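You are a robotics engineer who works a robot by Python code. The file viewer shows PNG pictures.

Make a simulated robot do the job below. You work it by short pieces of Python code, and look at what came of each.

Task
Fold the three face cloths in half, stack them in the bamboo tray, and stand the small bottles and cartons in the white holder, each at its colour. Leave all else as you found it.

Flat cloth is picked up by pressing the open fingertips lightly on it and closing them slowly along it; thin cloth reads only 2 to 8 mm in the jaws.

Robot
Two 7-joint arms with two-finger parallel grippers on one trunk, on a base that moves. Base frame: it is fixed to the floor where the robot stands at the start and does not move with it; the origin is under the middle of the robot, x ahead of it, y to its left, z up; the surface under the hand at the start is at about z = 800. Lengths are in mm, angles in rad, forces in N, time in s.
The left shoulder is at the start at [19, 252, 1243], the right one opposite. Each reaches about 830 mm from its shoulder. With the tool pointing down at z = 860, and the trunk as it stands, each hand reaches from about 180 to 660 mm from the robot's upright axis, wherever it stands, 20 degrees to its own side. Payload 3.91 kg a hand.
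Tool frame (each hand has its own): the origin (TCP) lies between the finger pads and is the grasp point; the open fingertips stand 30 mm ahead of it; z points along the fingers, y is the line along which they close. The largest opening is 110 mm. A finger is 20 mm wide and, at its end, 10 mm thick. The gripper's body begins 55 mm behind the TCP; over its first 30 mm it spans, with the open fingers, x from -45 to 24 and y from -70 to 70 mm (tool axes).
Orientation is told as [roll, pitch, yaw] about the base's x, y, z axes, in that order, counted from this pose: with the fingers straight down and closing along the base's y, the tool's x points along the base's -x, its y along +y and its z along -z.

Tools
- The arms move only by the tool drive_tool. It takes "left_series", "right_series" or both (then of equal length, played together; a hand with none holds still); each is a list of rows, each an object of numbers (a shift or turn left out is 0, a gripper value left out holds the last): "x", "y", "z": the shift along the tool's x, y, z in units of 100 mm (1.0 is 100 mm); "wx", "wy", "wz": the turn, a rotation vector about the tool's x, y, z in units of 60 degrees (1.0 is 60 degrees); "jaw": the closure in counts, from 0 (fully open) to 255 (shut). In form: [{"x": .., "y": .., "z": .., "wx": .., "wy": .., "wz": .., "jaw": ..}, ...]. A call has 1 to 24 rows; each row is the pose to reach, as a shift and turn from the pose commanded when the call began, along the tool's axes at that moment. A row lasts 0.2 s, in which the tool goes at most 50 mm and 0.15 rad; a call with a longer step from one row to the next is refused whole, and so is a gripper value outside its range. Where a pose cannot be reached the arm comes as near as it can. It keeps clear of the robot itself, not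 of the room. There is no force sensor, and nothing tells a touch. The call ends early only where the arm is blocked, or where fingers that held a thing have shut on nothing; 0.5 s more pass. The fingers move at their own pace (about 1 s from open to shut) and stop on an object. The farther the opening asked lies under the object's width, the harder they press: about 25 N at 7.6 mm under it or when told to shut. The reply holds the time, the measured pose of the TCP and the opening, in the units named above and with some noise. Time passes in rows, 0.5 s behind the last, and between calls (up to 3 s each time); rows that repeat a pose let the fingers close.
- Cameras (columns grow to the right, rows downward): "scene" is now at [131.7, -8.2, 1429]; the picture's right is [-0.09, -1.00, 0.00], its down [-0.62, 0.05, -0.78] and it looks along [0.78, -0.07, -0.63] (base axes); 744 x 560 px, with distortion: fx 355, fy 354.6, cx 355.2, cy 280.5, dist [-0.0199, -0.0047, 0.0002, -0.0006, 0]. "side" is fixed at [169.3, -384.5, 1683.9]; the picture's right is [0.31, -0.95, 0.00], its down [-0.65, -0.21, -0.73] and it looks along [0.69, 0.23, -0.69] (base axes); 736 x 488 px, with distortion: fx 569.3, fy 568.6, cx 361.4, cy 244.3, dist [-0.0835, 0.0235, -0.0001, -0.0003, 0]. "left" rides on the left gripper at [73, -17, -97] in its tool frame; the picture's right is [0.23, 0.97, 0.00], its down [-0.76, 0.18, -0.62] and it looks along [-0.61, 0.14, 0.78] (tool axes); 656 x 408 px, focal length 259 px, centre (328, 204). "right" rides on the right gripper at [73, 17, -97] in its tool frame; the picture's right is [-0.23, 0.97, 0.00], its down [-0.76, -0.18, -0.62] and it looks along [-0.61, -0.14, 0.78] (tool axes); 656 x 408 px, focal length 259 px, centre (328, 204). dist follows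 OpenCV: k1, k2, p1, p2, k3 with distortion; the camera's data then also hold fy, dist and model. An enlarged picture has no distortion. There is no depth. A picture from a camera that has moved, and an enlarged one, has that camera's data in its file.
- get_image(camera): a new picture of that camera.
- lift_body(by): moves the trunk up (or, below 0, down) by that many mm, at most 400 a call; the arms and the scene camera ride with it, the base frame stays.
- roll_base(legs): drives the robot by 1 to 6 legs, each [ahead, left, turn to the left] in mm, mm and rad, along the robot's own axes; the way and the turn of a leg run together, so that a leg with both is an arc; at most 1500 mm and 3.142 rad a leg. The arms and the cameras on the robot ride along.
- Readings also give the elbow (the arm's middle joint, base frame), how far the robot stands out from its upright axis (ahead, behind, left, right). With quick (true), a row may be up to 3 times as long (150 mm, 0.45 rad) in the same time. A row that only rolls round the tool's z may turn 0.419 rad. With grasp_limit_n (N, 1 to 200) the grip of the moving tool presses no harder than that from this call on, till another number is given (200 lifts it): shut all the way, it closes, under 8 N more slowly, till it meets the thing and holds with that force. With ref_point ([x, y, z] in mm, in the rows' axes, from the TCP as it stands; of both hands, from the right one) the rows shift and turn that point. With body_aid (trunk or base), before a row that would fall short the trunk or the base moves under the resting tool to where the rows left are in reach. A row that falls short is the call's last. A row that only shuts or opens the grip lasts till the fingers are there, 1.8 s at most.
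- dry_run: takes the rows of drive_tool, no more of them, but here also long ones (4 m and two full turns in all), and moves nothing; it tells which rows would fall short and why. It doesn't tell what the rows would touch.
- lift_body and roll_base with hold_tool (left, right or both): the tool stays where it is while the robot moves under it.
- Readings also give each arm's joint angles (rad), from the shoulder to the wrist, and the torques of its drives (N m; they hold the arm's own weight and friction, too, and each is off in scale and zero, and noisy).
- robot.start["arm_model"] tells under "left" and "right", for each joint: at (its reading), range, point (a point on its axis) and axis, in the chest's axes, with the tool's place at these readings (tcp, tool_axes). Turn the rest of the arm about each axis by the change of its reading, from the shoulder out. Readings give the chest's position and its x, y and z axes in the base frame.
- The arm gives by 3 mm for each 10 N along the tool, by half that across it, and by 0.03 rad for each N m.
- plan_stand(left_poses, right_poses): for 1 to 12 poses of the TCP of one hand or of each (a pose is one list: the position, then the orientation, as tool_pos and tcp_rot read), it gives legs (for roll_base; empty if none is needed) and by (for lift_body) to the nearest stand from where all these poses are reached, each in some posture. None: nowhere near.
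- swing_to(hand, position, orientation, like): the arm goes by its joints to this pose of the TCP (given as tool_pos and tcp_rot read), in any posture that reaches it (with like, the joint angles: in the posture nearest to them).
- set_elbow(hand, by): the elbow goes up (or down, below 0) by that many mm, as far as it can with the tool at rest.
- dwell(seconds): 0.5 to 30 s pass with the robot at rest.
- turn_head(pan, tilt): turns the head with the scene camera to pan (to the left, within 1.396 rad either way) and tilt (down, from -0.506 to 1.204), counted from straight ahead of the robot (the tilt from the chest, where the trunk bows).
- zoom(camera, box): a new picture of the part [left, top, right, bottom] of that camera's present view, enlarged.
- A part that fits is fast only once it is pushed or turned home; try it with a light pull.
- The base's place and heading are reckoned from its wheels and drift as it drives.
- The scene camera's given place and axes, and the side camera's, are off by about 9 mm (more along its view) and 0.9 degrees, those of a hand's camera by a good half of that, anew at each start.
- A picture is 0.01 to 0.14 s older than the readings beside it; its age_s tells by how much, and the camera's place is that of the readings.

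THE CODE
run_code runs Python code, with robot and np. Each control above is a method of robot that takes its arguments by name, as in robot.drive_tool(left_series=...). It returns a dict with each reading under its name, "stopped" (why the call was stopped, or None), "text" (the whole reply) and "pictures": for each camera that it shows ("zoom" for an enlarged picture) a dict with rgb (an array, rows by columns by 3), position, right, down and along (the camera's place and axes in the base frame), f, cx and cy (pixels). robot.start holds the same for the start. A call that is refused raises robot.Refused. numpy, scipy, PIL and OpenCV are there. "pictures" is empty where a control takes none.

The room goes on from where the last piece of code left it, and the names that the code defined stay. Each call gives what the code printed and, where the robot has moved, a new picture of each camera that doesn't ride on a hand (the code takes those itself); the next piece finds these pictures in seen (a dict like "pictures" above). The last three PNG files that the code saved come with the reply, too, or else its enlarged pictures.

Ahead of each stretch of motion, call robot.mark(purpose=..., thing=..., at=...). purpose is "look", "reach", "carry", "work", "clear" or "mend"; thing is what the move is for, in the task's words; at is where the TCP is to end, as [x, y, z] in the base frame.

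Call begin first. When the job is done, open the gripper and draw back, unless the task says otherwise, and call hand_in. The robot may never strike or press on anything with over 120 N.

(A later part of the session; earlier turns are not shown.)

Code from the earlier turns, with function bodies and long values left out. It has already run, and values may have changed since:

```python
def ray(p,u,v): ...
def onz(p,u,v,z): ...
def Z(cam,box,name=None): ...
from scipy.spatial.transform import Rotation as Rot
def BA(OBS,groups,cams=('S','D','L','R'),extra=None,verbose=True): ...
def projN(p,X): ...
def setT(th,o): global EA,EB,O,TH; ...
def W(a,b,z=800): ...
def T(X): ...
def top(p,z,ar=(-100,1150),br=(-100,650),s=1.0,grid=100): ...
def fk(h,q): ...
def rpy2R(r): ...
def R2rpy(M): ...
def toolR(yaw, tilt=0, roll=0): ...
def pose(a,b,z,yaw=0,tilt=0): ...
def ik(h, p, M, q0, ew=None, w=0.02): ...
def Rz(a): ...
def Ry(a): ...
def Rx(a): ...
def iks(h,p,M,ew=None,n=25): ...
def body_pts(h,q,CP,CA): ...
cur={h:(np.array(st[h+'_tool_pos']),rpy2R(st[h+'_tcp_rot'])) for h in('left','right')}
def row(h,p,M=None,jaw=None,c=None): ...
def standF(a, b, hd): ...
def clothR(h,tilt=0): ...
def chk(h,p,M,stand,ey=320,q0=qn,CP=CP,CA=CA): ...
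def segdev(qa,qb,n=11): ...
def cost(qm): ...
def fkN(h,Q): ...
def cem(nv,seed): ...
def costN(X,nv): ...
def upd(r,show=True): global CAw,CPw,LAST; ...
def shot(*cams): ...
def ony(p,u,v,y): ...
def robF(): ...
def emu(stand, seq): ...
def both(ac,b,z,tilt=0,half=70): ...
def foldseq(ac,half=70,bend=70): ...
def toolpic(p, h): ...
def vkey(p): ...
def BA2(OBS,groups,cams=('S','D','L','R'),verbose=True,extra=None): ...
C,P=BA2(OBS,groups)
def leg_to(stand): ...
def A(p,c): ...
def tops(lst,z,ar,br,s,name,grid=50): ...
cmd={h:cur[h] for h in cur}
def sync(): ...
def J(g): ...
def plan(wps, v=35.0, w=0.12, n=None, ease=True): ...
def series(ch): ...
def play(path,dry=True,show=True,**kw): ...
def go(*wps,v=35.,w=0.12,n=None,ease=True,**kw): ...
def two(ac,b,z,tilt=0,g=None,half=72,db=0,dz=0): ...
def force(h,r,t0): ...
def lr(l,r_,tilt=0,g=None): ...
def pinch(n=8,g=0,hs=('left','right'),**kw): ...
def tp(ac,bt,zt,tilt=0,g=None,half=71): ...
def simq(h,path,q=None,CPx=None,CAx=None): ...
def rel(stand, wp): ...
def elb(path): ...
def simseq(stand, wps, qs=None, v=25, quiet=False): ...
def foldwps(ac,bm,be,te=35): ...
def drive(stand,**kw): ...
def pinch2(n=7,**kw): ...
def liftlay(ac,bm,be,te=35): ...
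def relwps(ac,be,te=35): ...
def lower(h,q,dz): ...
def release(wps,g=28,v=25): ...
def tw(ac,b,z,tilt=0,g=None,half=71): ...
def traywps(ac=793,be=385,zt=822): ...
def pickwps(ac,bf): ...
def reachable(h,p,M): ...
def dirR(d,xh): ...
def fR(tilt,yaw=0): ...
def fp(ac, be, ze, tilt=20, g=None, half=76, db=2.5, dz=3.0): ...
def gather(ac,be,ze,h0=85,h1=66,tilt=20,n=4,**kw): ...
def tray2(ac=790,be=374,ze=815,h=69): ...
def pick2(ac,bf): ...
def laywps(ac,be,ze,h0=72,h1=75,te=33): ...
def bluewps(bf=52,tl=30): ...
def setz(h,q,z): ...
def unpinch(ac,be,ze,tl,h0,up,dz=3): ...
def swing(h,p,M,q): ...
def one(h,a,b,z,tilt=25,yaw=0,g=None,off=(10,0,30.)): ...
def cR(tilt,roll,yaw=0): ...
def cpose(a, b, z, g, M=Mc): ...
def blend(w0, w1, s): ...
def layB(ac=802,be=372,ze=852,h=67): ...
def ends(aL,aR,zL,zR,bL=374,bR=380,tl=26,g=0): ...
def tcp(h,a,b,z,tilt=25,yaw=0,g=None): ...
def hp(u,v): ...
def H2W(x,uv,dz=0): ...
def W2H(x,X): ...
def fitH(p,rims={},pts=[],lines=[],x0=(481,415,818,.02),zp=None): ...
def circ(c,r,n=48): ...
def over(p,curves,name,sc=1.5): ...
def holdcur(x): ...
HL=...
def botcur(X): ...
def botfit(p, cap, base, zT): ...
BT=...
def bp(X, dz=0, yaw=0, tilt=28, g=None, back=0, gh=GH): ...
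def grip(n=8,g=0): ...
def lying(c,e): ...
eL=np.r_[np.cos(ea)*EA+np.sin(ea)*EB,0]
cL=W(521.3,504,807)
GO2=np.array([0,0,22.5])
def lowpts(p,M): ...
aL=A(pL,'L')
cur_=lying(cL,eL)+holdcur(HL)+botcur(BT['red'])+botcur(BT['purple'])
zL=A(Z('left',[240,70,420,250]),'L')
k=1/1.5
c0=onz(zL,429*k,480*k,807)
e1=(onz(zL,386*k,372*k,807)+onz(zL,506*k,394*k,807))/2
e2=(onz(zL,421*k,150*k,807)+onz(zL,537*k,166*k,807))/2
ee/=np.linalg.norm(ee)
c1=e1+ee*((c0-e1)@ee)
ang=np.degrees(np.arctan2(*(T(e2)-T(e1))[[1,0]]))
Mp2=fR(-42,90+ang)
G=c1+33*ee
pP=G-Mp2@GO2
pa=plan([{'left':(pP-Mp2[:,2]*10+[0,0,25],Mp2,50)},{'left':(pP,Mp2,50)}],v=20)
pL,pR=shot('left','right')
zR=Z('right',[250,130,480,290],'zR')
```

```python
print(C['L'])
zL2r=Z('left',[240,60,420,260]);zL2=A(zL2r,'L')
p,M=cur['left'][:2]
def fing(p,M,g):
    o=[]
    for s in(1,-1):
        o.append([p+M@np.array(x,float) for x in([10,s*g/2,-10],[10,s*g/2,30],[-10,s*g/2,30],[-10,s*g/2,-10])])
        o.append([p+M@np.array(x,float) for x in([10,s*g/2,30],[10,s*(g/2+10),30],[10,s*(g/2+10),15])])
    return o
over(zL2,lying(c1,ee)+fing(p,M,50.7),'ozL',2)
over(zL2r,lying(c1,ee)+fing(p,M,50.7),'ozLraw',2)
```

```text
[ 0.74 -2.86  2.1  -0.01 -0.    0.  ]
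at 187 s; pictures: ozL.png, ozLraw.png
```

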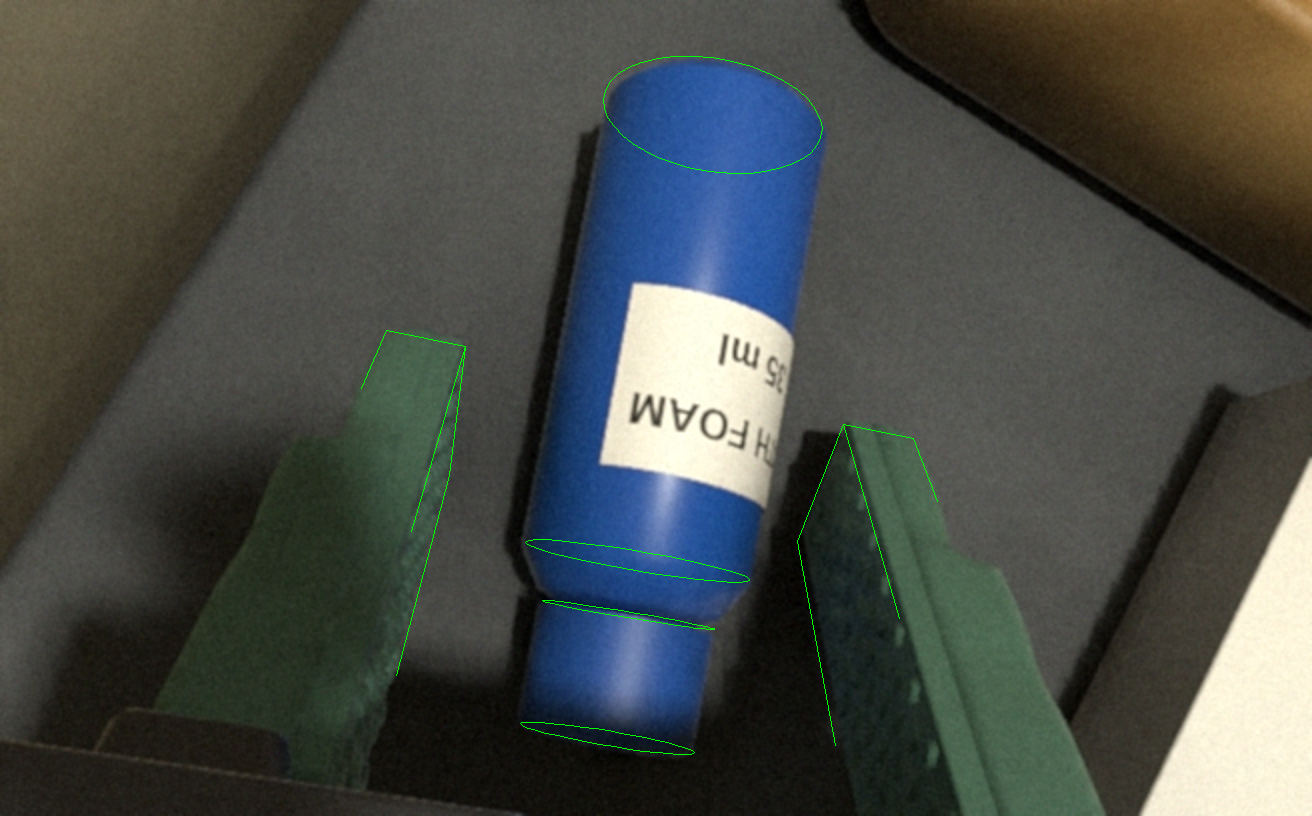

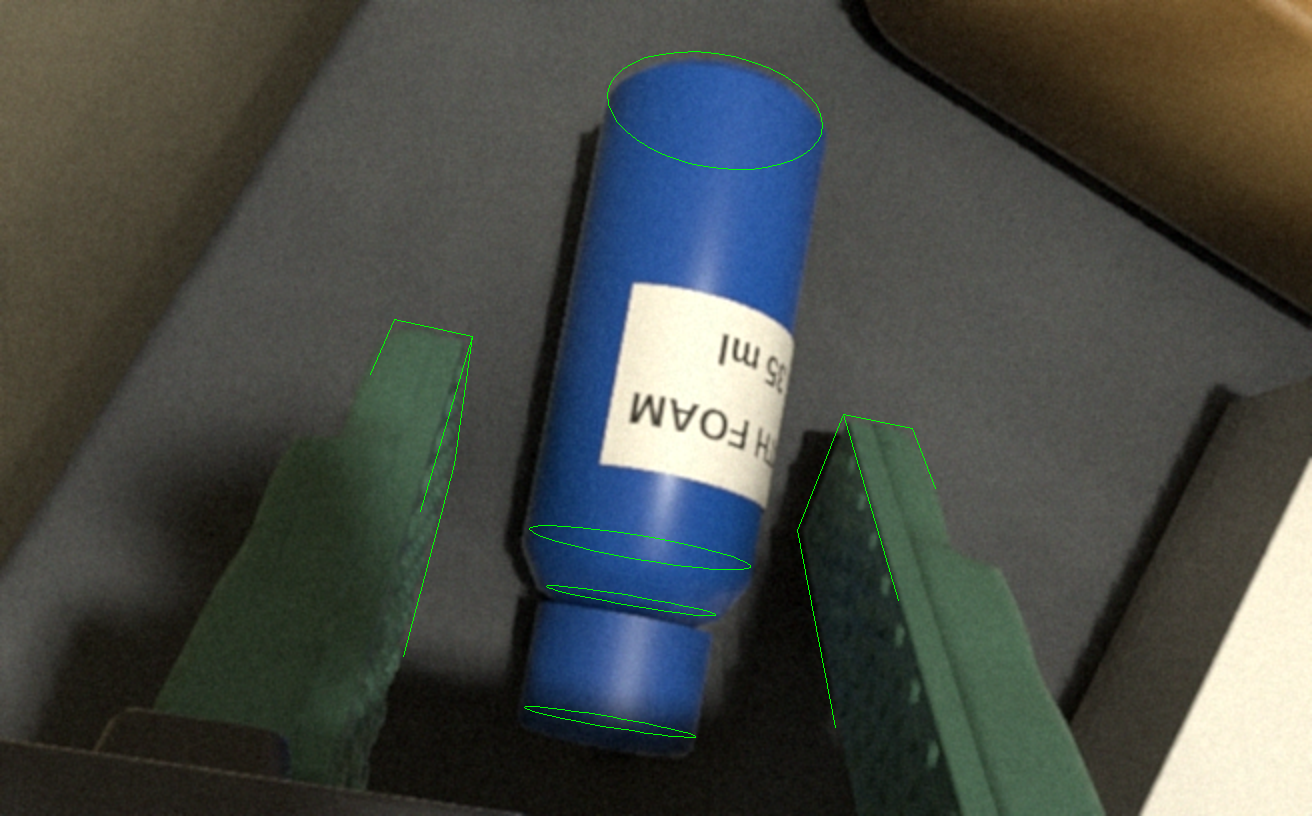

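```python
r=grip(8)
pL,=shot('left')
zL2=A(Z('left',[240,60,420,260]),'L');p,M=cur['left'][:2]
# bottle in tool frame (nominal)
eT=Mp2.T@ee; cT=Mp2.T@(c1-pP);cT[1]=0
print(eT,cT)
def cyl(c,e,rings=((0,11.3),(16,11.3),(23,14.7),(84,14.7))):
    e=np.array(e,float);u=np.cross(e,[.3,.5,.8]);u/=np.linalg.norm(u);w=np.cross(e,u);t=np.linspace(0,2*np.pi,48)[:,None]
    return [c+e*s+r*(np.cos(t)*u+np.sin(t)*w) for s,r in rings]
over(zL2,cyl(p+M@cT,M@eT),'ozL',2)
footT=cT+84.5*eT
Mi=fR(48,-12);h5=H2W(HL,(105,0))
pI=h5+[0,0,15]-Mi@footT
print(T(pI))
Mm=(Rot.from_matrix(Mp2)*Rot.from_rotvec(.5*Rot.from_matrix(Mp2.T@Mi).as_rotvec())).as_matrix()
wps=[{'left':(pP+[0,0,45],Mp2,0)},{'left':(W(560,455,935),Mm,0)},{'left':(pI+[0,0,20],Mi,0)},{'left':(pI,Mi,0)}]
pa=plan(wps,v=30,w=.13);elb(pa);print(len(pa))
pr,Mr=cur['right'][:2]
rp=np.array([pr+Mr@np.array(x,float) for x in([0,50,30],[0,-50,30],[0,55,0],[0,-55,0],[0,70,-55],[0,-70,-55],[85,17,-80])]);print(np.array([T(x) for x in rp]).round())
for s in pa:
    p_,M_,g=s['left'];lp=np.array(lowpts(p_,M_));print(T(p_).round(),'foot',T(p_+M_@footT).round(),'cam',T(lp[9]).round(),'wr',T(lp[10]).round(),'dR',np.linalg.norm(lp[:,None]-rp[None],axis=2).min().round())
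```

```text
t 189.5 stopped None {}
  left [538.88 508.69 823.2 ] gap 29.2 elb [ 325.84  175.45 1027.9 ] q [0.95, -0.26, -0.18, 0.68, 0.58, -1.05, 2.04]
  right [715.56 290.93 925.  ] gap 80.3 elb [903.94 -35.19 952.9 ] q [0.19, 0.52, -0.14, 2.28, 0.73, -1.55, -0.2]
[0.74 0.   0.67] [-24.52   0.     0.42]
[582.87 399.4  897.54]
left elbow a 257.0 325.0 zmin 1010.0 end [ 258.  175. 1010.] [0.98, 0.02, -1.33, 1.53, -0.01, -1.34, 1.19] err 0.0
30
[[668. 269. 900.]
 [742. 336. 899.]
 [675. 254. 925.]
 [756. 328. 925.]
 [683. 222. 972.]
 [787. 316. 971.]
 [780. 195. 948.]]
[538. 508. 839.] foot [600. 532. 823.] cam [541. 527. 956.] wr [420. 462. 981.] dR 222.0
[538. 508. 856.] foot [600. 532. 840.] cam [541. 527. 973.] wr [420. 462. 997.] dR 222.0
[538. 508. 869.] foot [600. 532. 852.] cam [541. 527. 985.] wr [ 420.  462. 1010.] dR 224.0
[538. 507. 876.] foot [601. 531. 859.] cam [542. 526. 993.] wr [ 420.  462. 1018.] dR 224.0
[539. 506. 884.] foot [601. 529. 867.] cam [ 545.  523. 1001.] wr [ 422.  461. 1027.] dR 223.0
[540. 504. 892.] foot [602. 525. 873.] cam [ 550.  518. 1009.] wr [ 426.  459. 1037.] dR 221.0
[541. 501. 899.] foot [604. 520. 879.] cam [ 556.  510. 1016.] wr [ 431.  456. 1048.] dR 218.0
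[543. 497. 906.] foot [605. 513. 883.] cam [ 564.  500. 1022.] wr [ 438.  452. 1058.] dR 214.0
[545. 492. 913.] foot [607. 505. 887.] cam [ 573.  487. 1027.] wr [ 446.  447. 1069.] dR 210.0
[547. 487. 919.] foot [608. 496. 889.] cam [ 583.  472. 1030.] wr [ 456.  439. 1079.] dR 205.0
[549. 481. 924.] foot [608. 487. 890.] cam [ 592.  456. 1031.] wr [ 466.  431. 1087.] dR 200.0
[552. 475. 928.] foot [608. 478. 890.] cam [ 600.  438. 1029.] wr [ 477.  421. 1094.] dR 195.0
[554. 469. 931.] foot [608. 470. 888.] cam [ 606.  421. 1026.] wr [ 488.  409. 1099.] dR 191.0
[557. 463. 934.] foot [607. 462. 887.] cam [ 611.  404. 1020.] wr [ 498.  398. 1102.] dR 188.0
[559. 457. 935.] foot [605. 456. 884.] cam [ 614.  389. 1013.] wr [ 507.  387. 1103.] dR 172.0
[561. 452. 935.] foot [604. 450. 881.] cam [ 615.  375. 1006.] wr [ 514.  376. 1102.] dR 157.0
[563. 447. 935.] foot [602. 445. 878.] cam [616. 361. 997.] wr [ 522.  364. 1101.] dR 142.0
[566. 441. 934.] foot [600. 439. 875.] cam [615. 347. 987.] wr [ 529.  350. 1098.] dR 127.0
[568. 434. 934.] foot [597. 434. 872.] cam [612. 333. 976.] wr [ 536.  336. 1093.] dR 113.0
[571. 428. 933.] foot [595. 430. 869.] cam [608. 320. 965.] wr [ 542.  322. 1088.] dR 102.0
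[574. 422. 932.] foot [593. 426. 866.] cam [603. 310. 954.] wr [ 546.  309. 1082.] dR 94.0
[576. 417. 931.] foot [591. 423. 864.] cam [597. 301. 944.] wr [ 549.  297. 1076.] dR 90.0
[578. 412. 929.] foot [589. 421. 862.] cam [591. 295. 935.] wr [ 551.  286. 1069.] dR 88.0
[580. 407. 928.] foot [588. 419. 860.] cam [586. 290. 928.] wr [ 553.  277. 1063.] dR 89.0
[581. 404. 926.] foot [587. 417. 859.] cam [582. 286. 922.] wr [ 553.  271. 1058.] dR 90.0
[582. 402. 923.] foot [587. 417. 857.] cam [579. 284. 917.] wr [ 553.  266. 1053.] dR 92.0
[583. 400. 921.] foot [586. 416. 854.] cam [576. 283. 912.] wr [ 553.  263. 1049.] dR 89.0
[583. 399. 919.] foot [586. 416. 852.] cam [575. 282. 909.] wr [ 554.  261. 1046.] dR 86.0
[583. 399. 914.] foot [586. 416. 847.] cam [575. 282. 904.] wr [ 554.  261. 1041.] dR 84.0
[583. 399. 898.] foot [586. 416. 831.] cam [575. 282. 888.] wr [ 554.  261. 1025.] dR 79.0
at 190 s; pictures: scene, side, left.png, ozL.png
```

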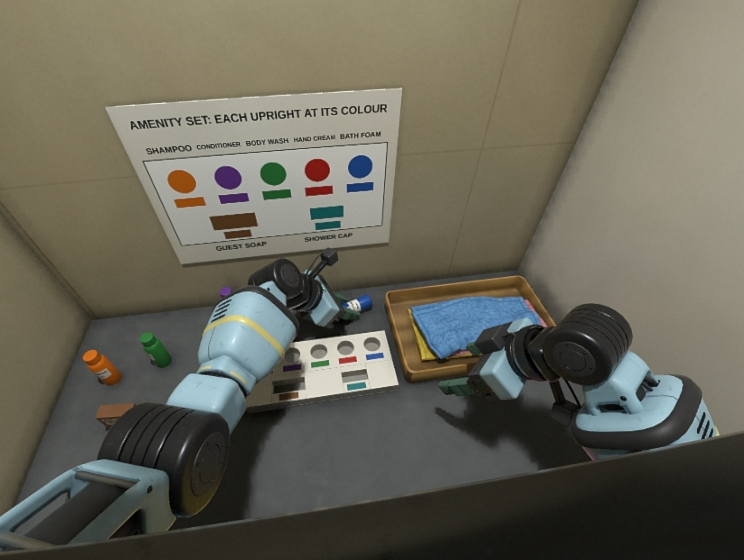

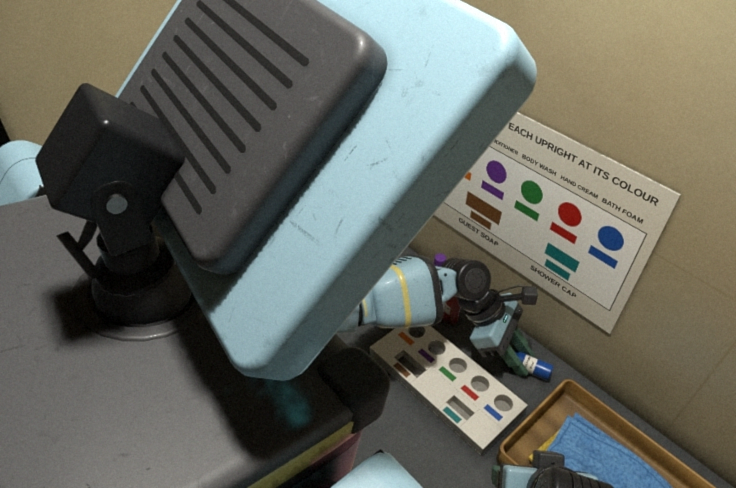

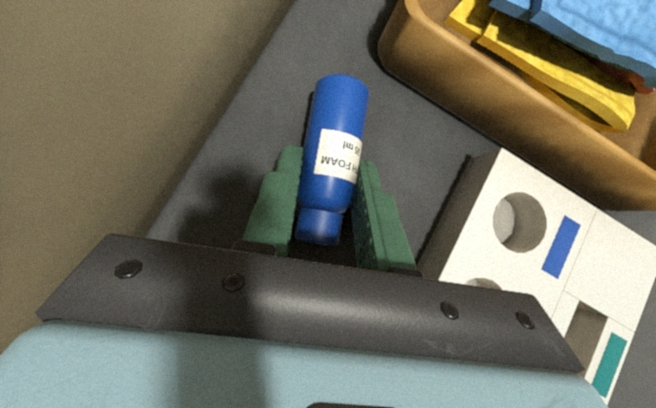

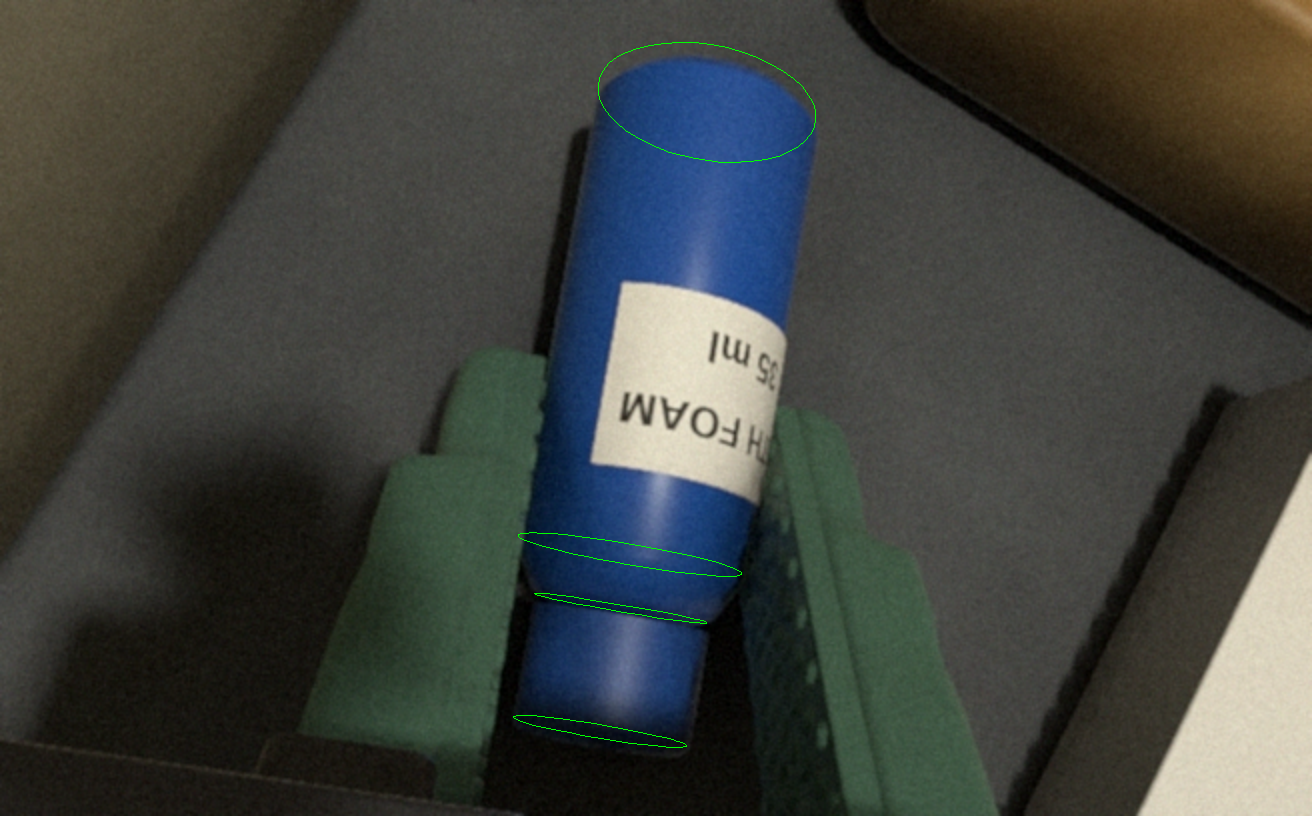

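```python
cT=cT-1.0*eT;footT=cT+83.5*eT
pI=h5+[0,-0,10]-Mi@footT
wps=[{'left':(pP+[0,0,40],Mp2,0)},{'left':(W(560,455,928),Mm,0)},{'left':(pI+[0,0,12],Mi,0)},{'left':(pI,Mi,0)}]
robot.mark(purpose='carry',thing='blue bottle',at=(h5-[0,0,20]-Mi@footT).tolist())
r=go(*wps,v=30,w=.14)
pL,pR=shot('left','right')
zL=A(Z('left',[240,0,440,200]),'L');p,M=cur['left'][:2]
over(zL,cyl(p+M@cT,M@eT,((0,11.3),(23,14.7),(83.5,14.7)))+holdcur(HL),'ozL',2)
zR=Z('right',[260,130,420,240],'zR')
```

```text
t 196.2 stopped None {}
  left [583.25 400.08 890.4 ] gap 29.2 elb [ 258.95  170.99 1006.9 ] q [0.96, 0.02, -1.33, 1.51, -0.02, -1.32, 1.19]
  right [715.56 290.93 925.1 ] gap 80.3 elb [903.94 -35.19 952.9 ] q [0.19, 0.52, -0.14, 2.28, 0.73, -1.55, -0.2]
at 196 s; pictures: scene, side, right.png, ozL.png, zR.png
```

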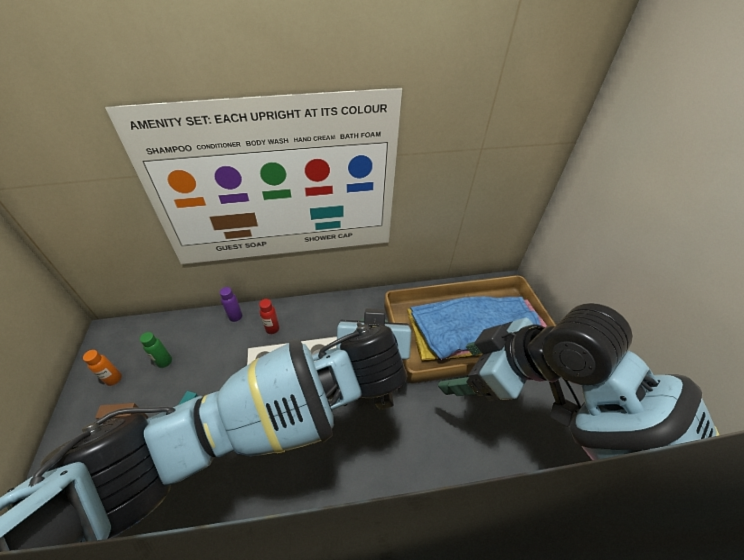

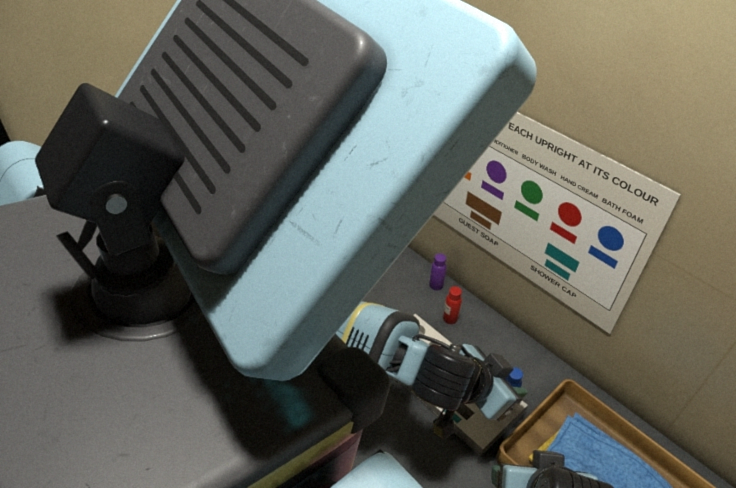

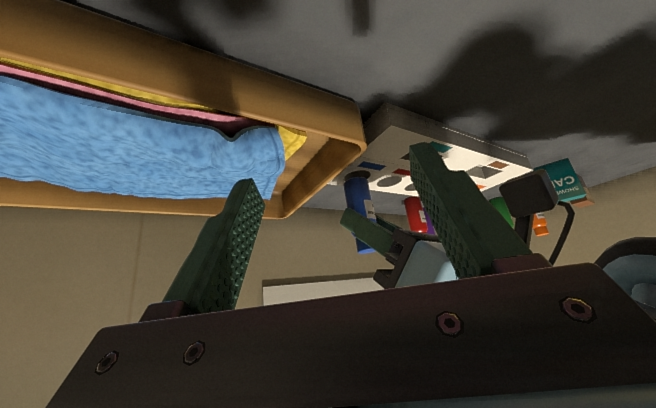

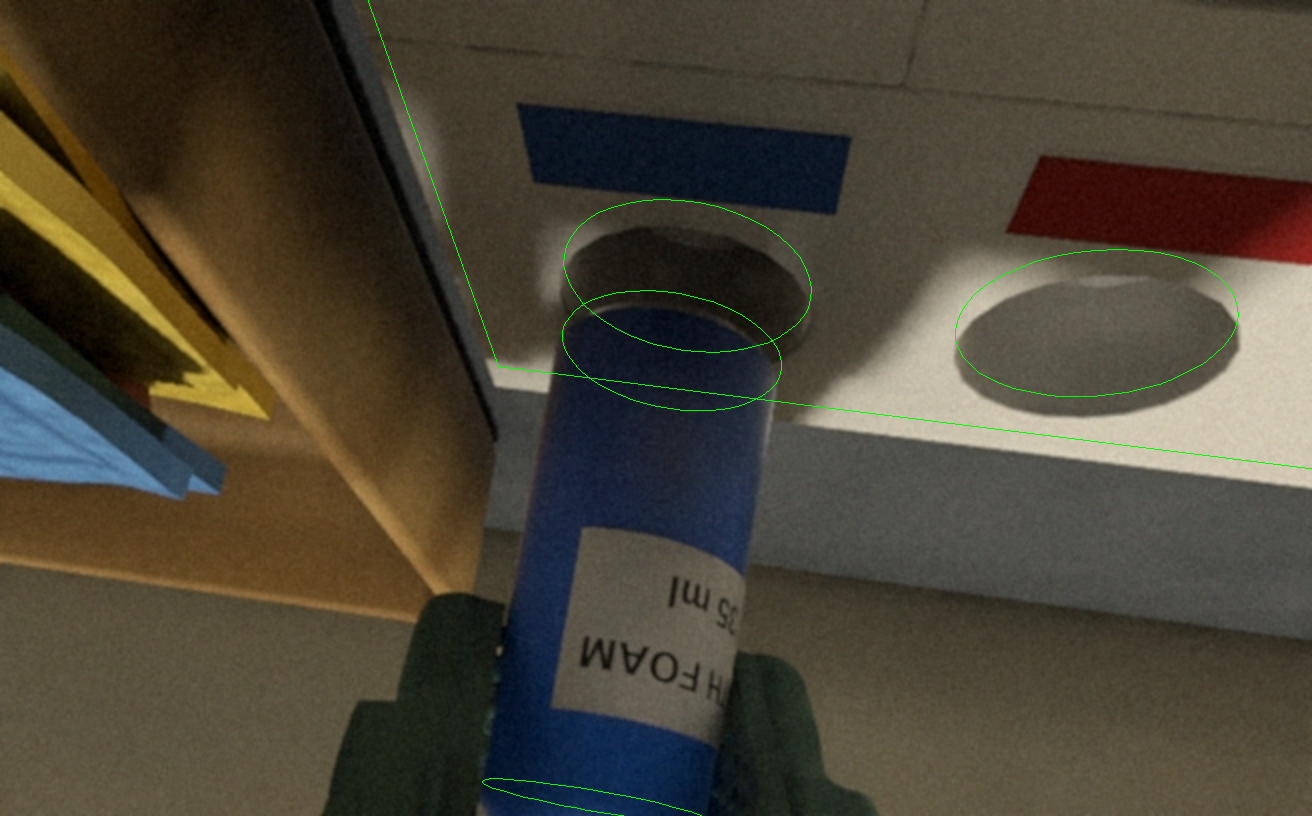

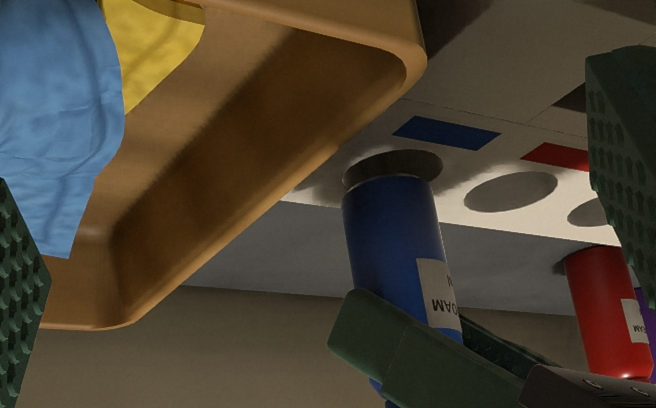

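```python
from scipy.ndimage import map_coordinates, gaussian_filter
def snap(p,curve,rng=8,skip=None):
    # curve: 3D points; returns image points of strongest edge along normal, with strength
    u,v=projN(p,np.array(curve));P=np.c_[u,v];t=np.gradient(P,axis=0);n=np.c_[t[:,1],-t[:,0]];n/=np.linalg.norm(n,axis=1)[:,None]
    im=np.log(gaussian_filter(p['rgb'].astype(float),(1.2,1.2,0))+12);s=np.arange(-rng,rng+.01,.25);out=[]
    for q,m in zip(P,n):
        X=q+s[:,None]*m
        if X.min()<1 or X[:,0].max()>im.shape[1]-2 or X[:,1].max()>im.shape[0]-2:continue
        pr=np.array([map_coordinates(im[...,c],[X[:,1],X[:,0]],order=1) for c in range(3)])
        g=np.linalg.norm(pr[:,8:]-pr[:,:-8],axis=0);i=g.argmax();out.append(np.r_[X[i+4],g[i]])
    return np.array(out)
def axplane(p,L,R):
    # plane through the camera and a cylinder's axis from its two silhouette lines
    o=p['position'];nl=np.cross(ray(p,*L[0])[1],ray(p,*L[1])[1]);nr=np.cross(ray(p,*R[0])[1],ray(p,*R[1])[1])
    nl/=np.linalg.norm(nl);nr/=np.linalg.norm(nr);n=nl+nr;n/=np.linalg.norm(n);ax=np.cross(nl,nr);ax/=np.linalg.norm(ax)*np.sign(ax[2])
    return o,n,ax,14.7/np.sin(np.arccos(nl@nr)/2)
h=lambda l:[(a/2,b/2) for a,b in l]
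HLn=fitH(zL,rims={'blue':h([(562,290),(575,258),(620,232),(670,226),(720,235),(770,260),(800,292),(811,322),(800,348)]),'red':h([(956,358),(975,318),(1020,291),(1100,275),(1170,279),(1220,302),(1239,335),(1220,370),(1160,403),(1080,416),(1010,408),(970,387)])},x0=HL)
oL,nL,axL,dL=axplane(zL,h([(557,338),(505,612)]),h([(776,385),(738,650)]))
aR=A(zR,'R')
HRn=fitH(aR,rims={'blue':[(343,178),(355,163),(380,153),(405,149),(430,152),(443,163),(437,177)],'red':[(464,199),(475,185),(500,175),(530,171),(550,175),(557,184),(545,198),(520,208),(490,213),(470,209)]},x0=HL)
oR,nR,axR,dR=axplane(aR,[(343,207),(355,288)],[(433,195),(452,285)])
Tv=lambda v:T(W(0,0,0)+v)-T(W(0,0,0))
print('L',Tv(nL),(H2W(HLn,(105,0))-oL)@nL,Tv(axL),dL);print('R',Tv(nR),(H2W(HRn,(105,0))-oR)@nR,Tv(axR),dR)
print(T(p+M@footT),T(H2W(HLn,(105,0))),T(H2W(HRn,(105,0))))
over(zL,holdcur(HLn),'ozL',2);over(aR,holdcur(HRn),'ozR',2)
```

```text
H [481.02 412.05 818.99] 2.45 res [ 0.2 -0.1  0.1  0.3  0.2 -0.2 -0.4  0.2  0.5 -0.2 -0.2 -0.1 -0.1  0.2
  0.1  0.1 -0.2 -0.3 -0.1  0.3  0.2]
H [520.86 402.27 844.72] -20.82 res [ 10.3   3.   -4.6 -10.2  -7.7   1.1   9.   -2.8  -1.6  -1.7  -2.2  -2.8
  -2.6  -2.4  -2.8  -2.5  -2.9]
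L [ 1.   -0.08  0.01] -1.3021075472887982 [-0.02 -0.13  0.99] 125.48859429452993
R [0.75 0.66 0.  ] -11.621386947590041 [ 0.13 -0.16  0.98] 258.86920643935815
[586.74 416.32 825.82] [585.92 416.55 818.99] [619.   364.95 844.72]
at 196 s; pictures: ozL.png, ozR.png
```

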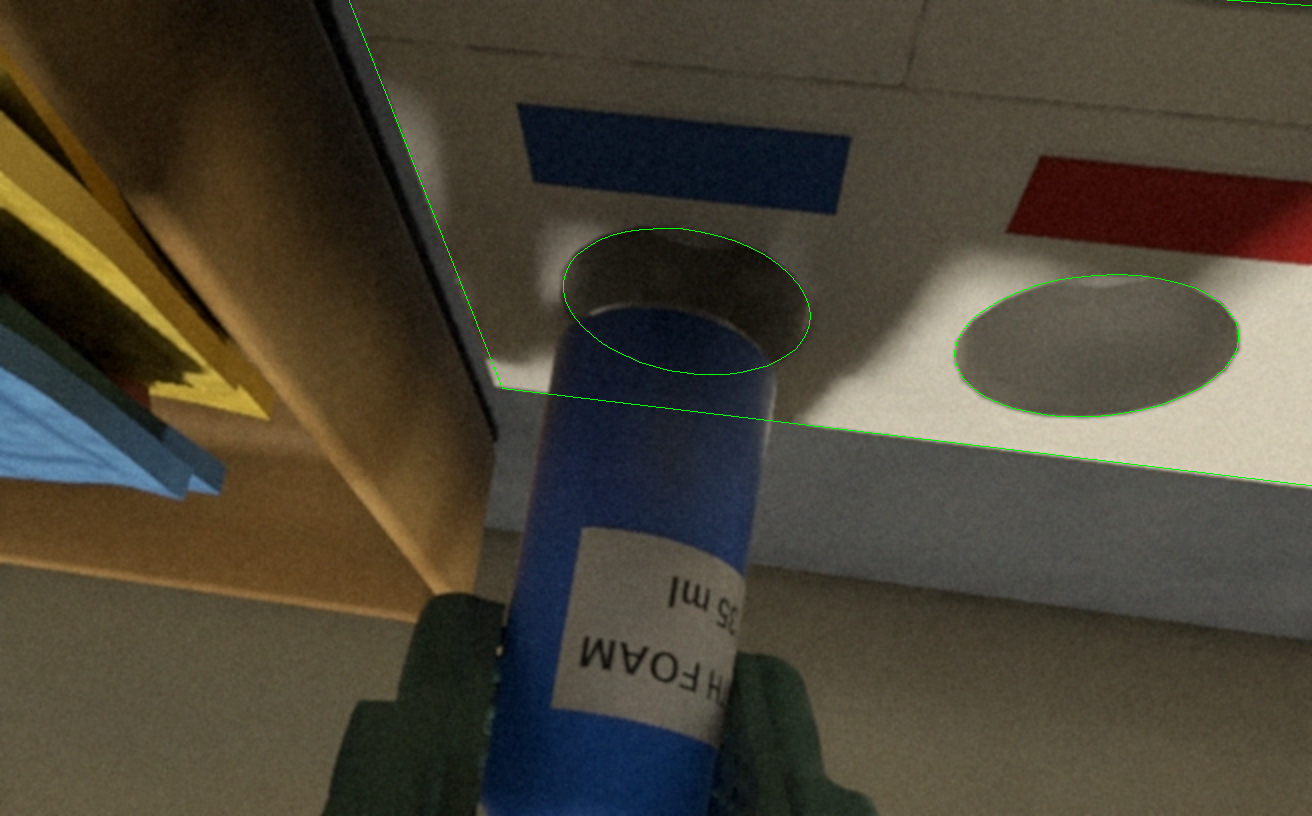

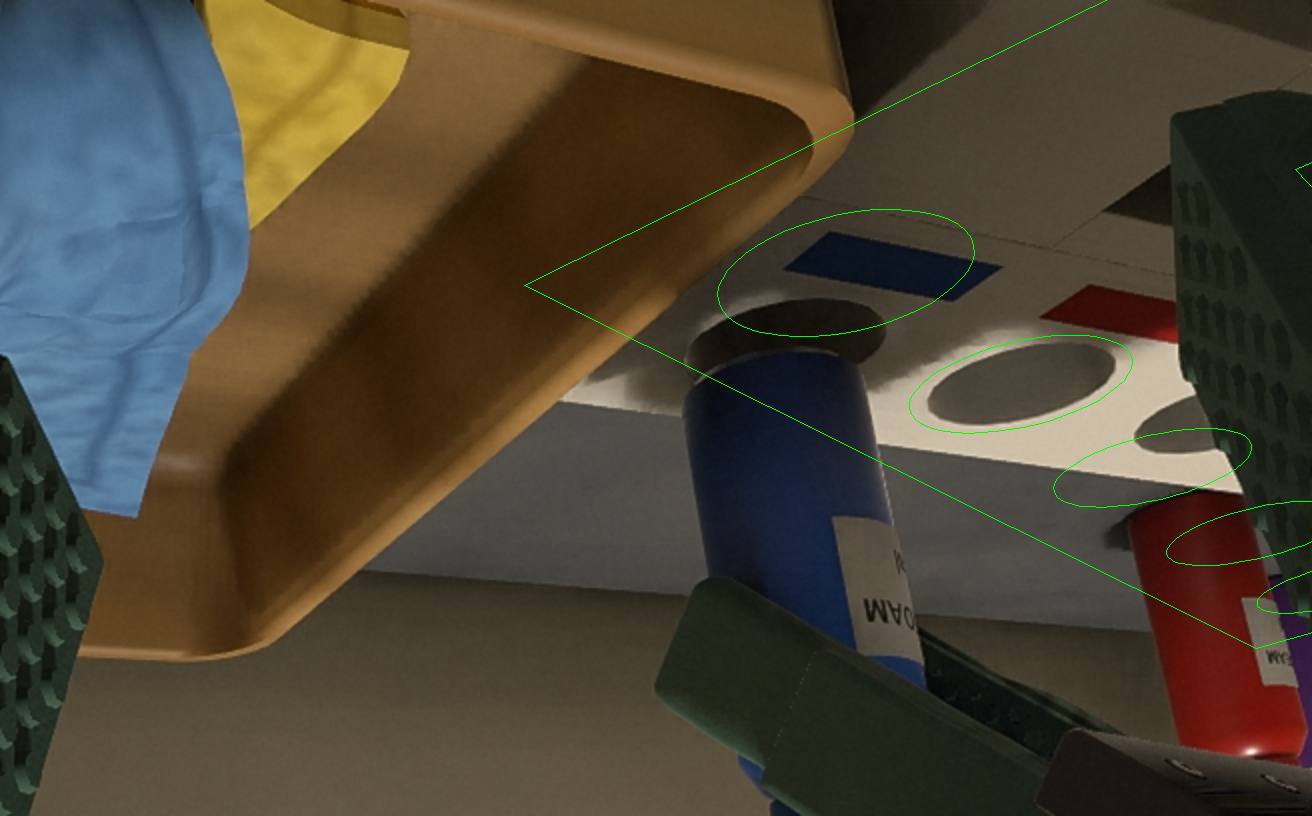

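```python
HRn=fitH(aR,rims={'blue':[(343,178),(355,163),(380,153),(405,149),(430,152),(443,163),(437,177)],'red':[(464,199),(475,185),(500,175),(530,171),(550,175),(557,184),(545,198),(520,208),(490,213),(470,209)],'green':[(567,217),(578,204),(597,198),(580,226),(603,225)]},x0=(481,415,824,.03))
oR,nR,axR,dR=axplane(aR,[(342,207),(354,286)],[(433,188),(461,330)])
print('R',Tv(nR),(H2W(HRn,(105,0))-oR)@nR,Tv(axR),dR,T(H2W(HRn,(105,0))))
over(aR,holdcur(HRn),'ozR',2)
```

```text
H [478.21 416.89 822.86] 1.06 res [-0.2  0.3 -0.   0.  -0.1  0.2  0.7 -0.1  1.   0.7  0.1 -0.4  0.   0.6
  0.3  0.6 -0.1 -0.1  1.1 -1.1 -0.3 -0.4]
R [ 0.75  0.66 -0.  ] -2.9658842519090656 [ 0.04 -0.05  1.  ] 274.9271248542495 [583.2  418.82 822.86]
at 196 s; pictures: ozR.png
```

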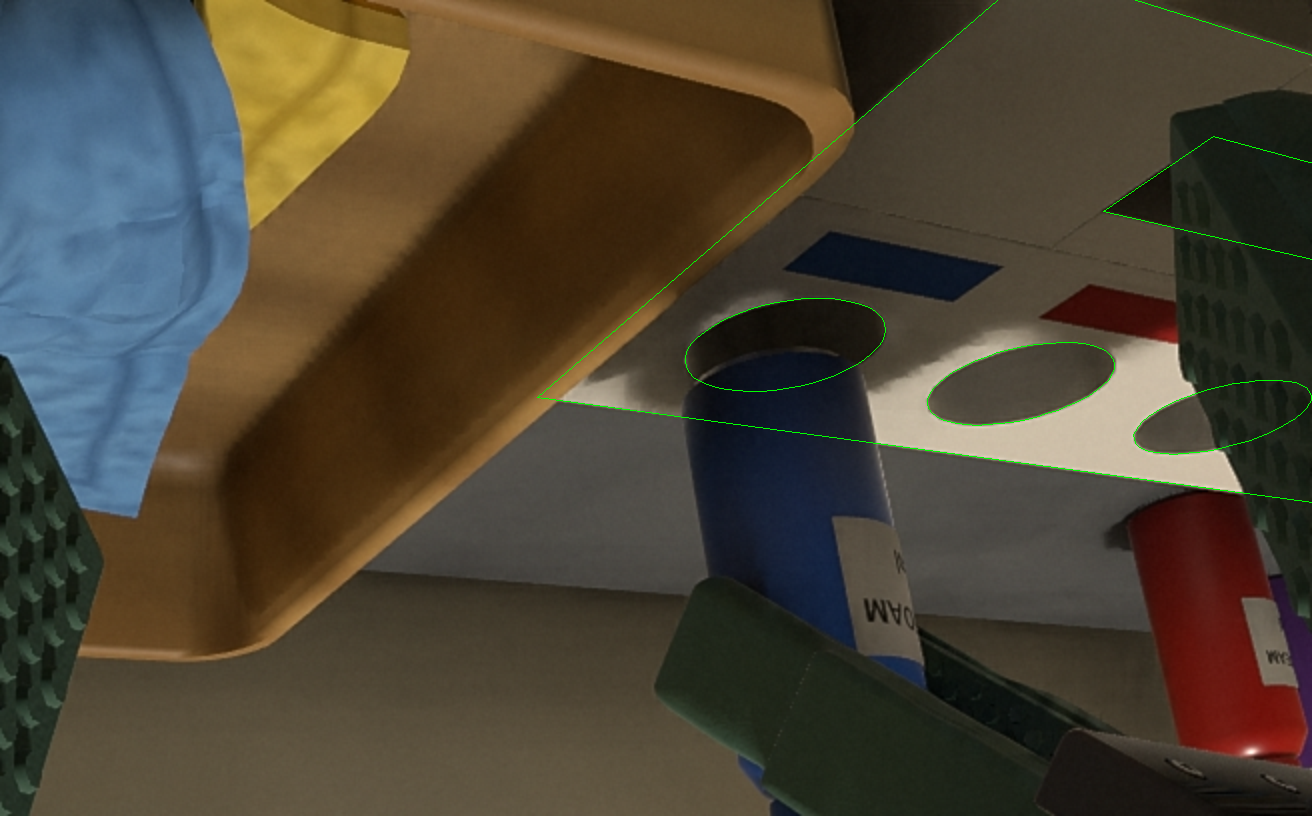

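```python
Wv=lambda a,b,z=0:W(a,b,z)-W(0,0,0)
p0=cmd['left'][0].copy();d=Wv(-1.5,-2.6)
r=go({'left':(p0+d+[0,0,-1.5],Mi,0)},{'left':(p0+d+[0,0,-12],Mi,0)},v=4)
print(T(cmd['left'][0]))
zL=A(Z('left',[240,0,440,200],'zL'),'L');zR=Z('right',[300,140,420,230],'zR')
```

```text
t 197.5 stopped None {}
  left [581.63 397.5  878.1 ] gap 29.2 elb [ 257.89  166.88 1003.  ] q [0.95, 0.02, -1.34, 1.49, -0.04, -1.3, 1.2]
  right [715.64 290.98 925.  ] gap 80.3 elb [903.94 -35.19 952.9 ] q [0.19, 0.52, -0.14, 2.28, 0.73, -1.55, -0.2]
[581.37 396.8  878.54]
at 197 s; pictures: scene, side, zL.png, zR.png
```

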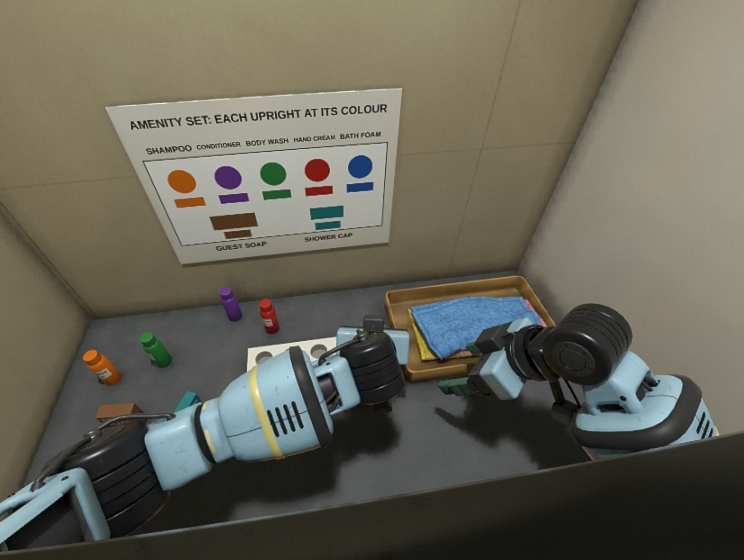

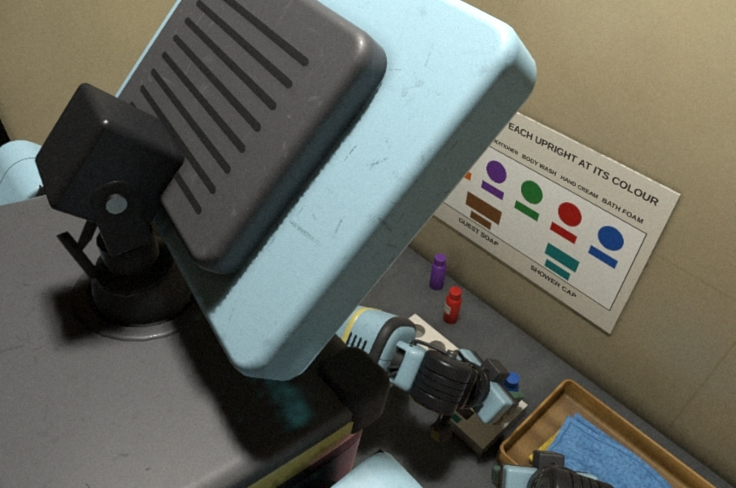

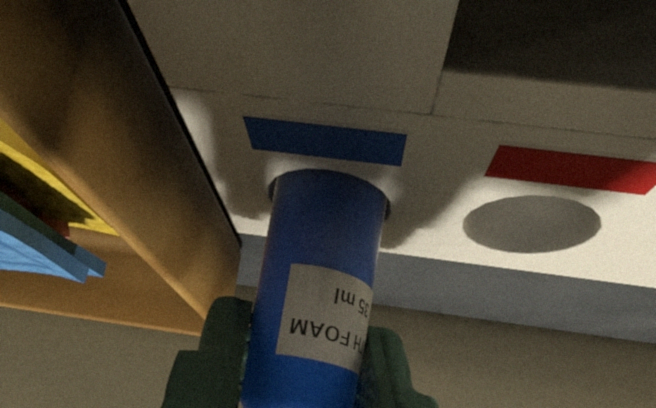

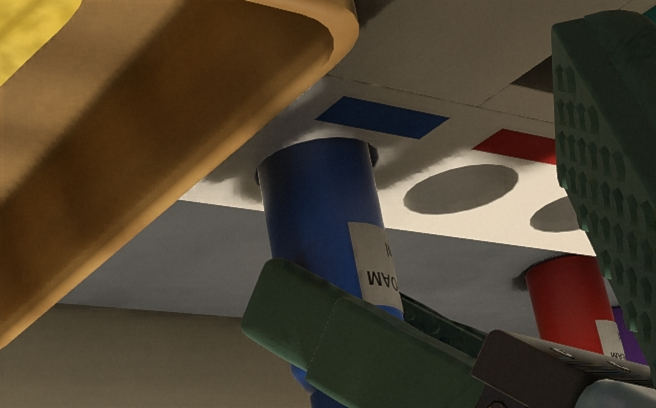

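```python
r=go({'left':(p0+d+[0,0,-27],Mi,0)},v=6)
print(T(cmd['left'][0]))
zL=A(Z('left',[240,0,440,260],'zL'),'L');zR=Z('right',[300,140,420,260],'zR')
```

```text
t 198.3 stopped None {}
  left [581.7  397.78 865.2 ] gap 29.2 elb [259.04 163.15 999.  ] q [0.93, 0.02, -1.35, 1.46, -0.06, -1.27, 1.22]
  right [715.43 290.74 925.4 ] gap 80.3 elb [903.94 -35.19 952.9 ] q [0.19, 0.52, -0.14, 2.28, 0.73, -1.55, -0.2]
[581.37 396.8  863.54]
at 198 s; pictures: scene, side, zL.png, zR.png
```

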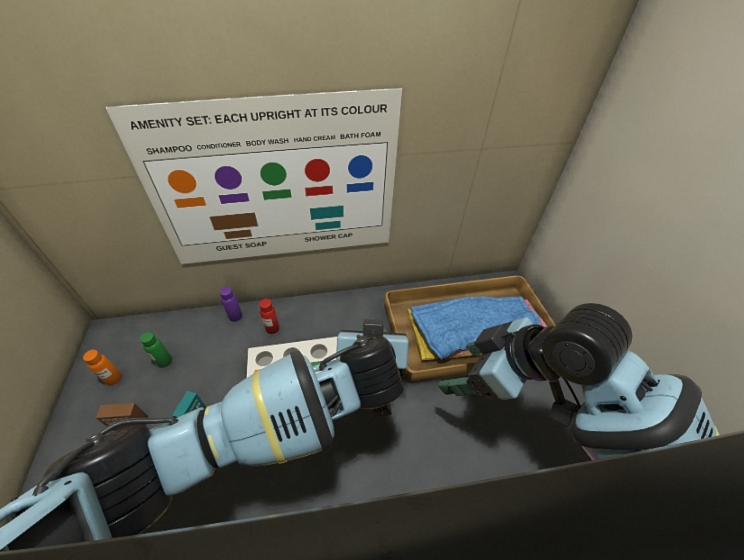

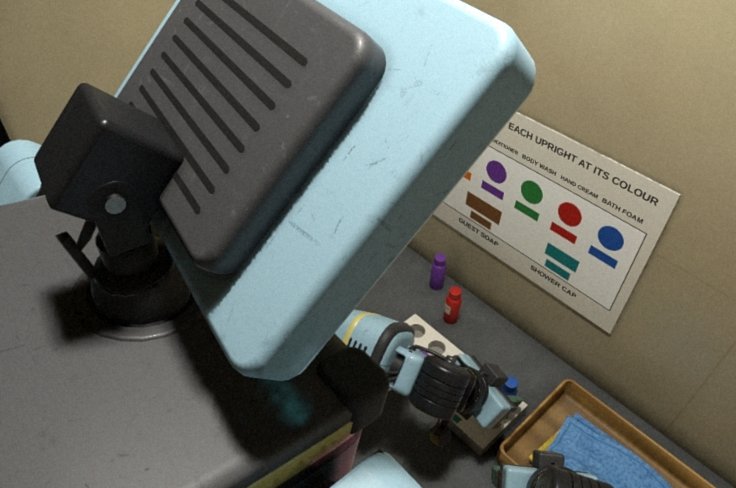

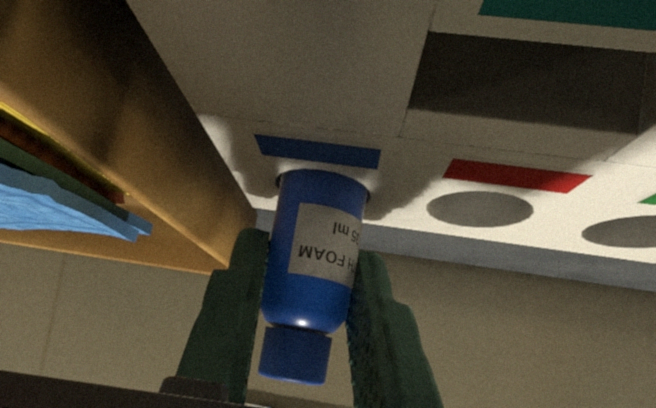

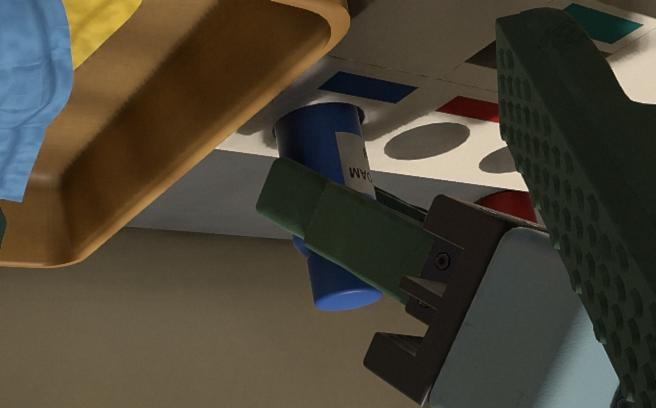

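```python
p1=cmd['left'][0].copy()
BT['blue']=p1+[0,0,1.7]+Mi@footT
robot.mark(purpose='clear',thing='blue bottle',at=(p1-Mi[:,2]*50+[0,0,10]).tolist())
play([{'left':(p1+[0,0,1.5],Mi,46)}],dry=False)
Xr=BT['red']+Wv(0,-1.5,1)
YW=-8
pre=bp(Xr,0,YW,28,62,back=62)
wps=[{'left':(p1-Mi[:,2]*42+[0,0,12],Mi,48)},{'left':(W(500,385,935),fR(38,-10),58)},pre]
pa=plan(wps,v=32);elb(pa)
for s in pa:
    p_,M_,g=s['left'];lp=np.array(lowpts(p_,M_));print(T(p_).round(),T(lp[0]).round(),T(lp[1]).round(),'cam',T(lp[9]).round())
zR=Z('right',[300,140,420,260],'zR')
```

```text
t 199.0 stopped None {}
  left [581.53 397.68 864.  ] gap 46.1 elb [259.63 162.34 998.  ] q [0.93, 0.02, -1.35, 1.46, -0.06, -1.26, 1.22]
  right [715.61 290.84 925.1 ] gap 80.3 elb [903.94 -35.19 952.9 ] q [0.19, 0.52, -0.14, 2.28, 0.73, -1.55, -0.2]
left elbow a 131.0 255.0 zmin 998.0 end [ 131.  180. 1041.] [1.03, 0.4, -1.03, 1.63, 0.54, -1.43, 0.82] err 0.0
[582. 381. 883.] [556. 409. 862.] [618. 396. 862.] cam [575. 264. 873.]
[577. 368. 901.] [550. 396. 881.] [613. 383. 881.] cam [569. 251. 891.]
[559. 365. 916.] [532. 393. 895.] [595. 380. 895.] cam [552. 248. 910.]
[528. 374. 930.] [500. 400. 908.] [563. 388. 908.] cam [523. 256. 933.]
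[496. 387. 935.] [468. 410. 911.] [531. 399. 911.] cam [493. 269. 947.]
[468. 400. 935.] [440. 422. 910.] [503. 412. 910.] cam [466. 283. 952.]
[442. 415. 933.] [413. 436. 907.] [476. 426. 907.] cam [441. 299. 955.]
[418. 431. 928.] [388. 451. 902.] [451. 441. 902.] cam [418. 316. 954.]
[397. 447. 921.] [367. 466. 895.] [431. 456. 895.] cam [398. 332. 950.]
[381. 460. 914.] [352. 479. 887.] [415. 470. 887.] cam [382. 346. 945.]
at 199 s; pictures: scene, side, zR.png
```

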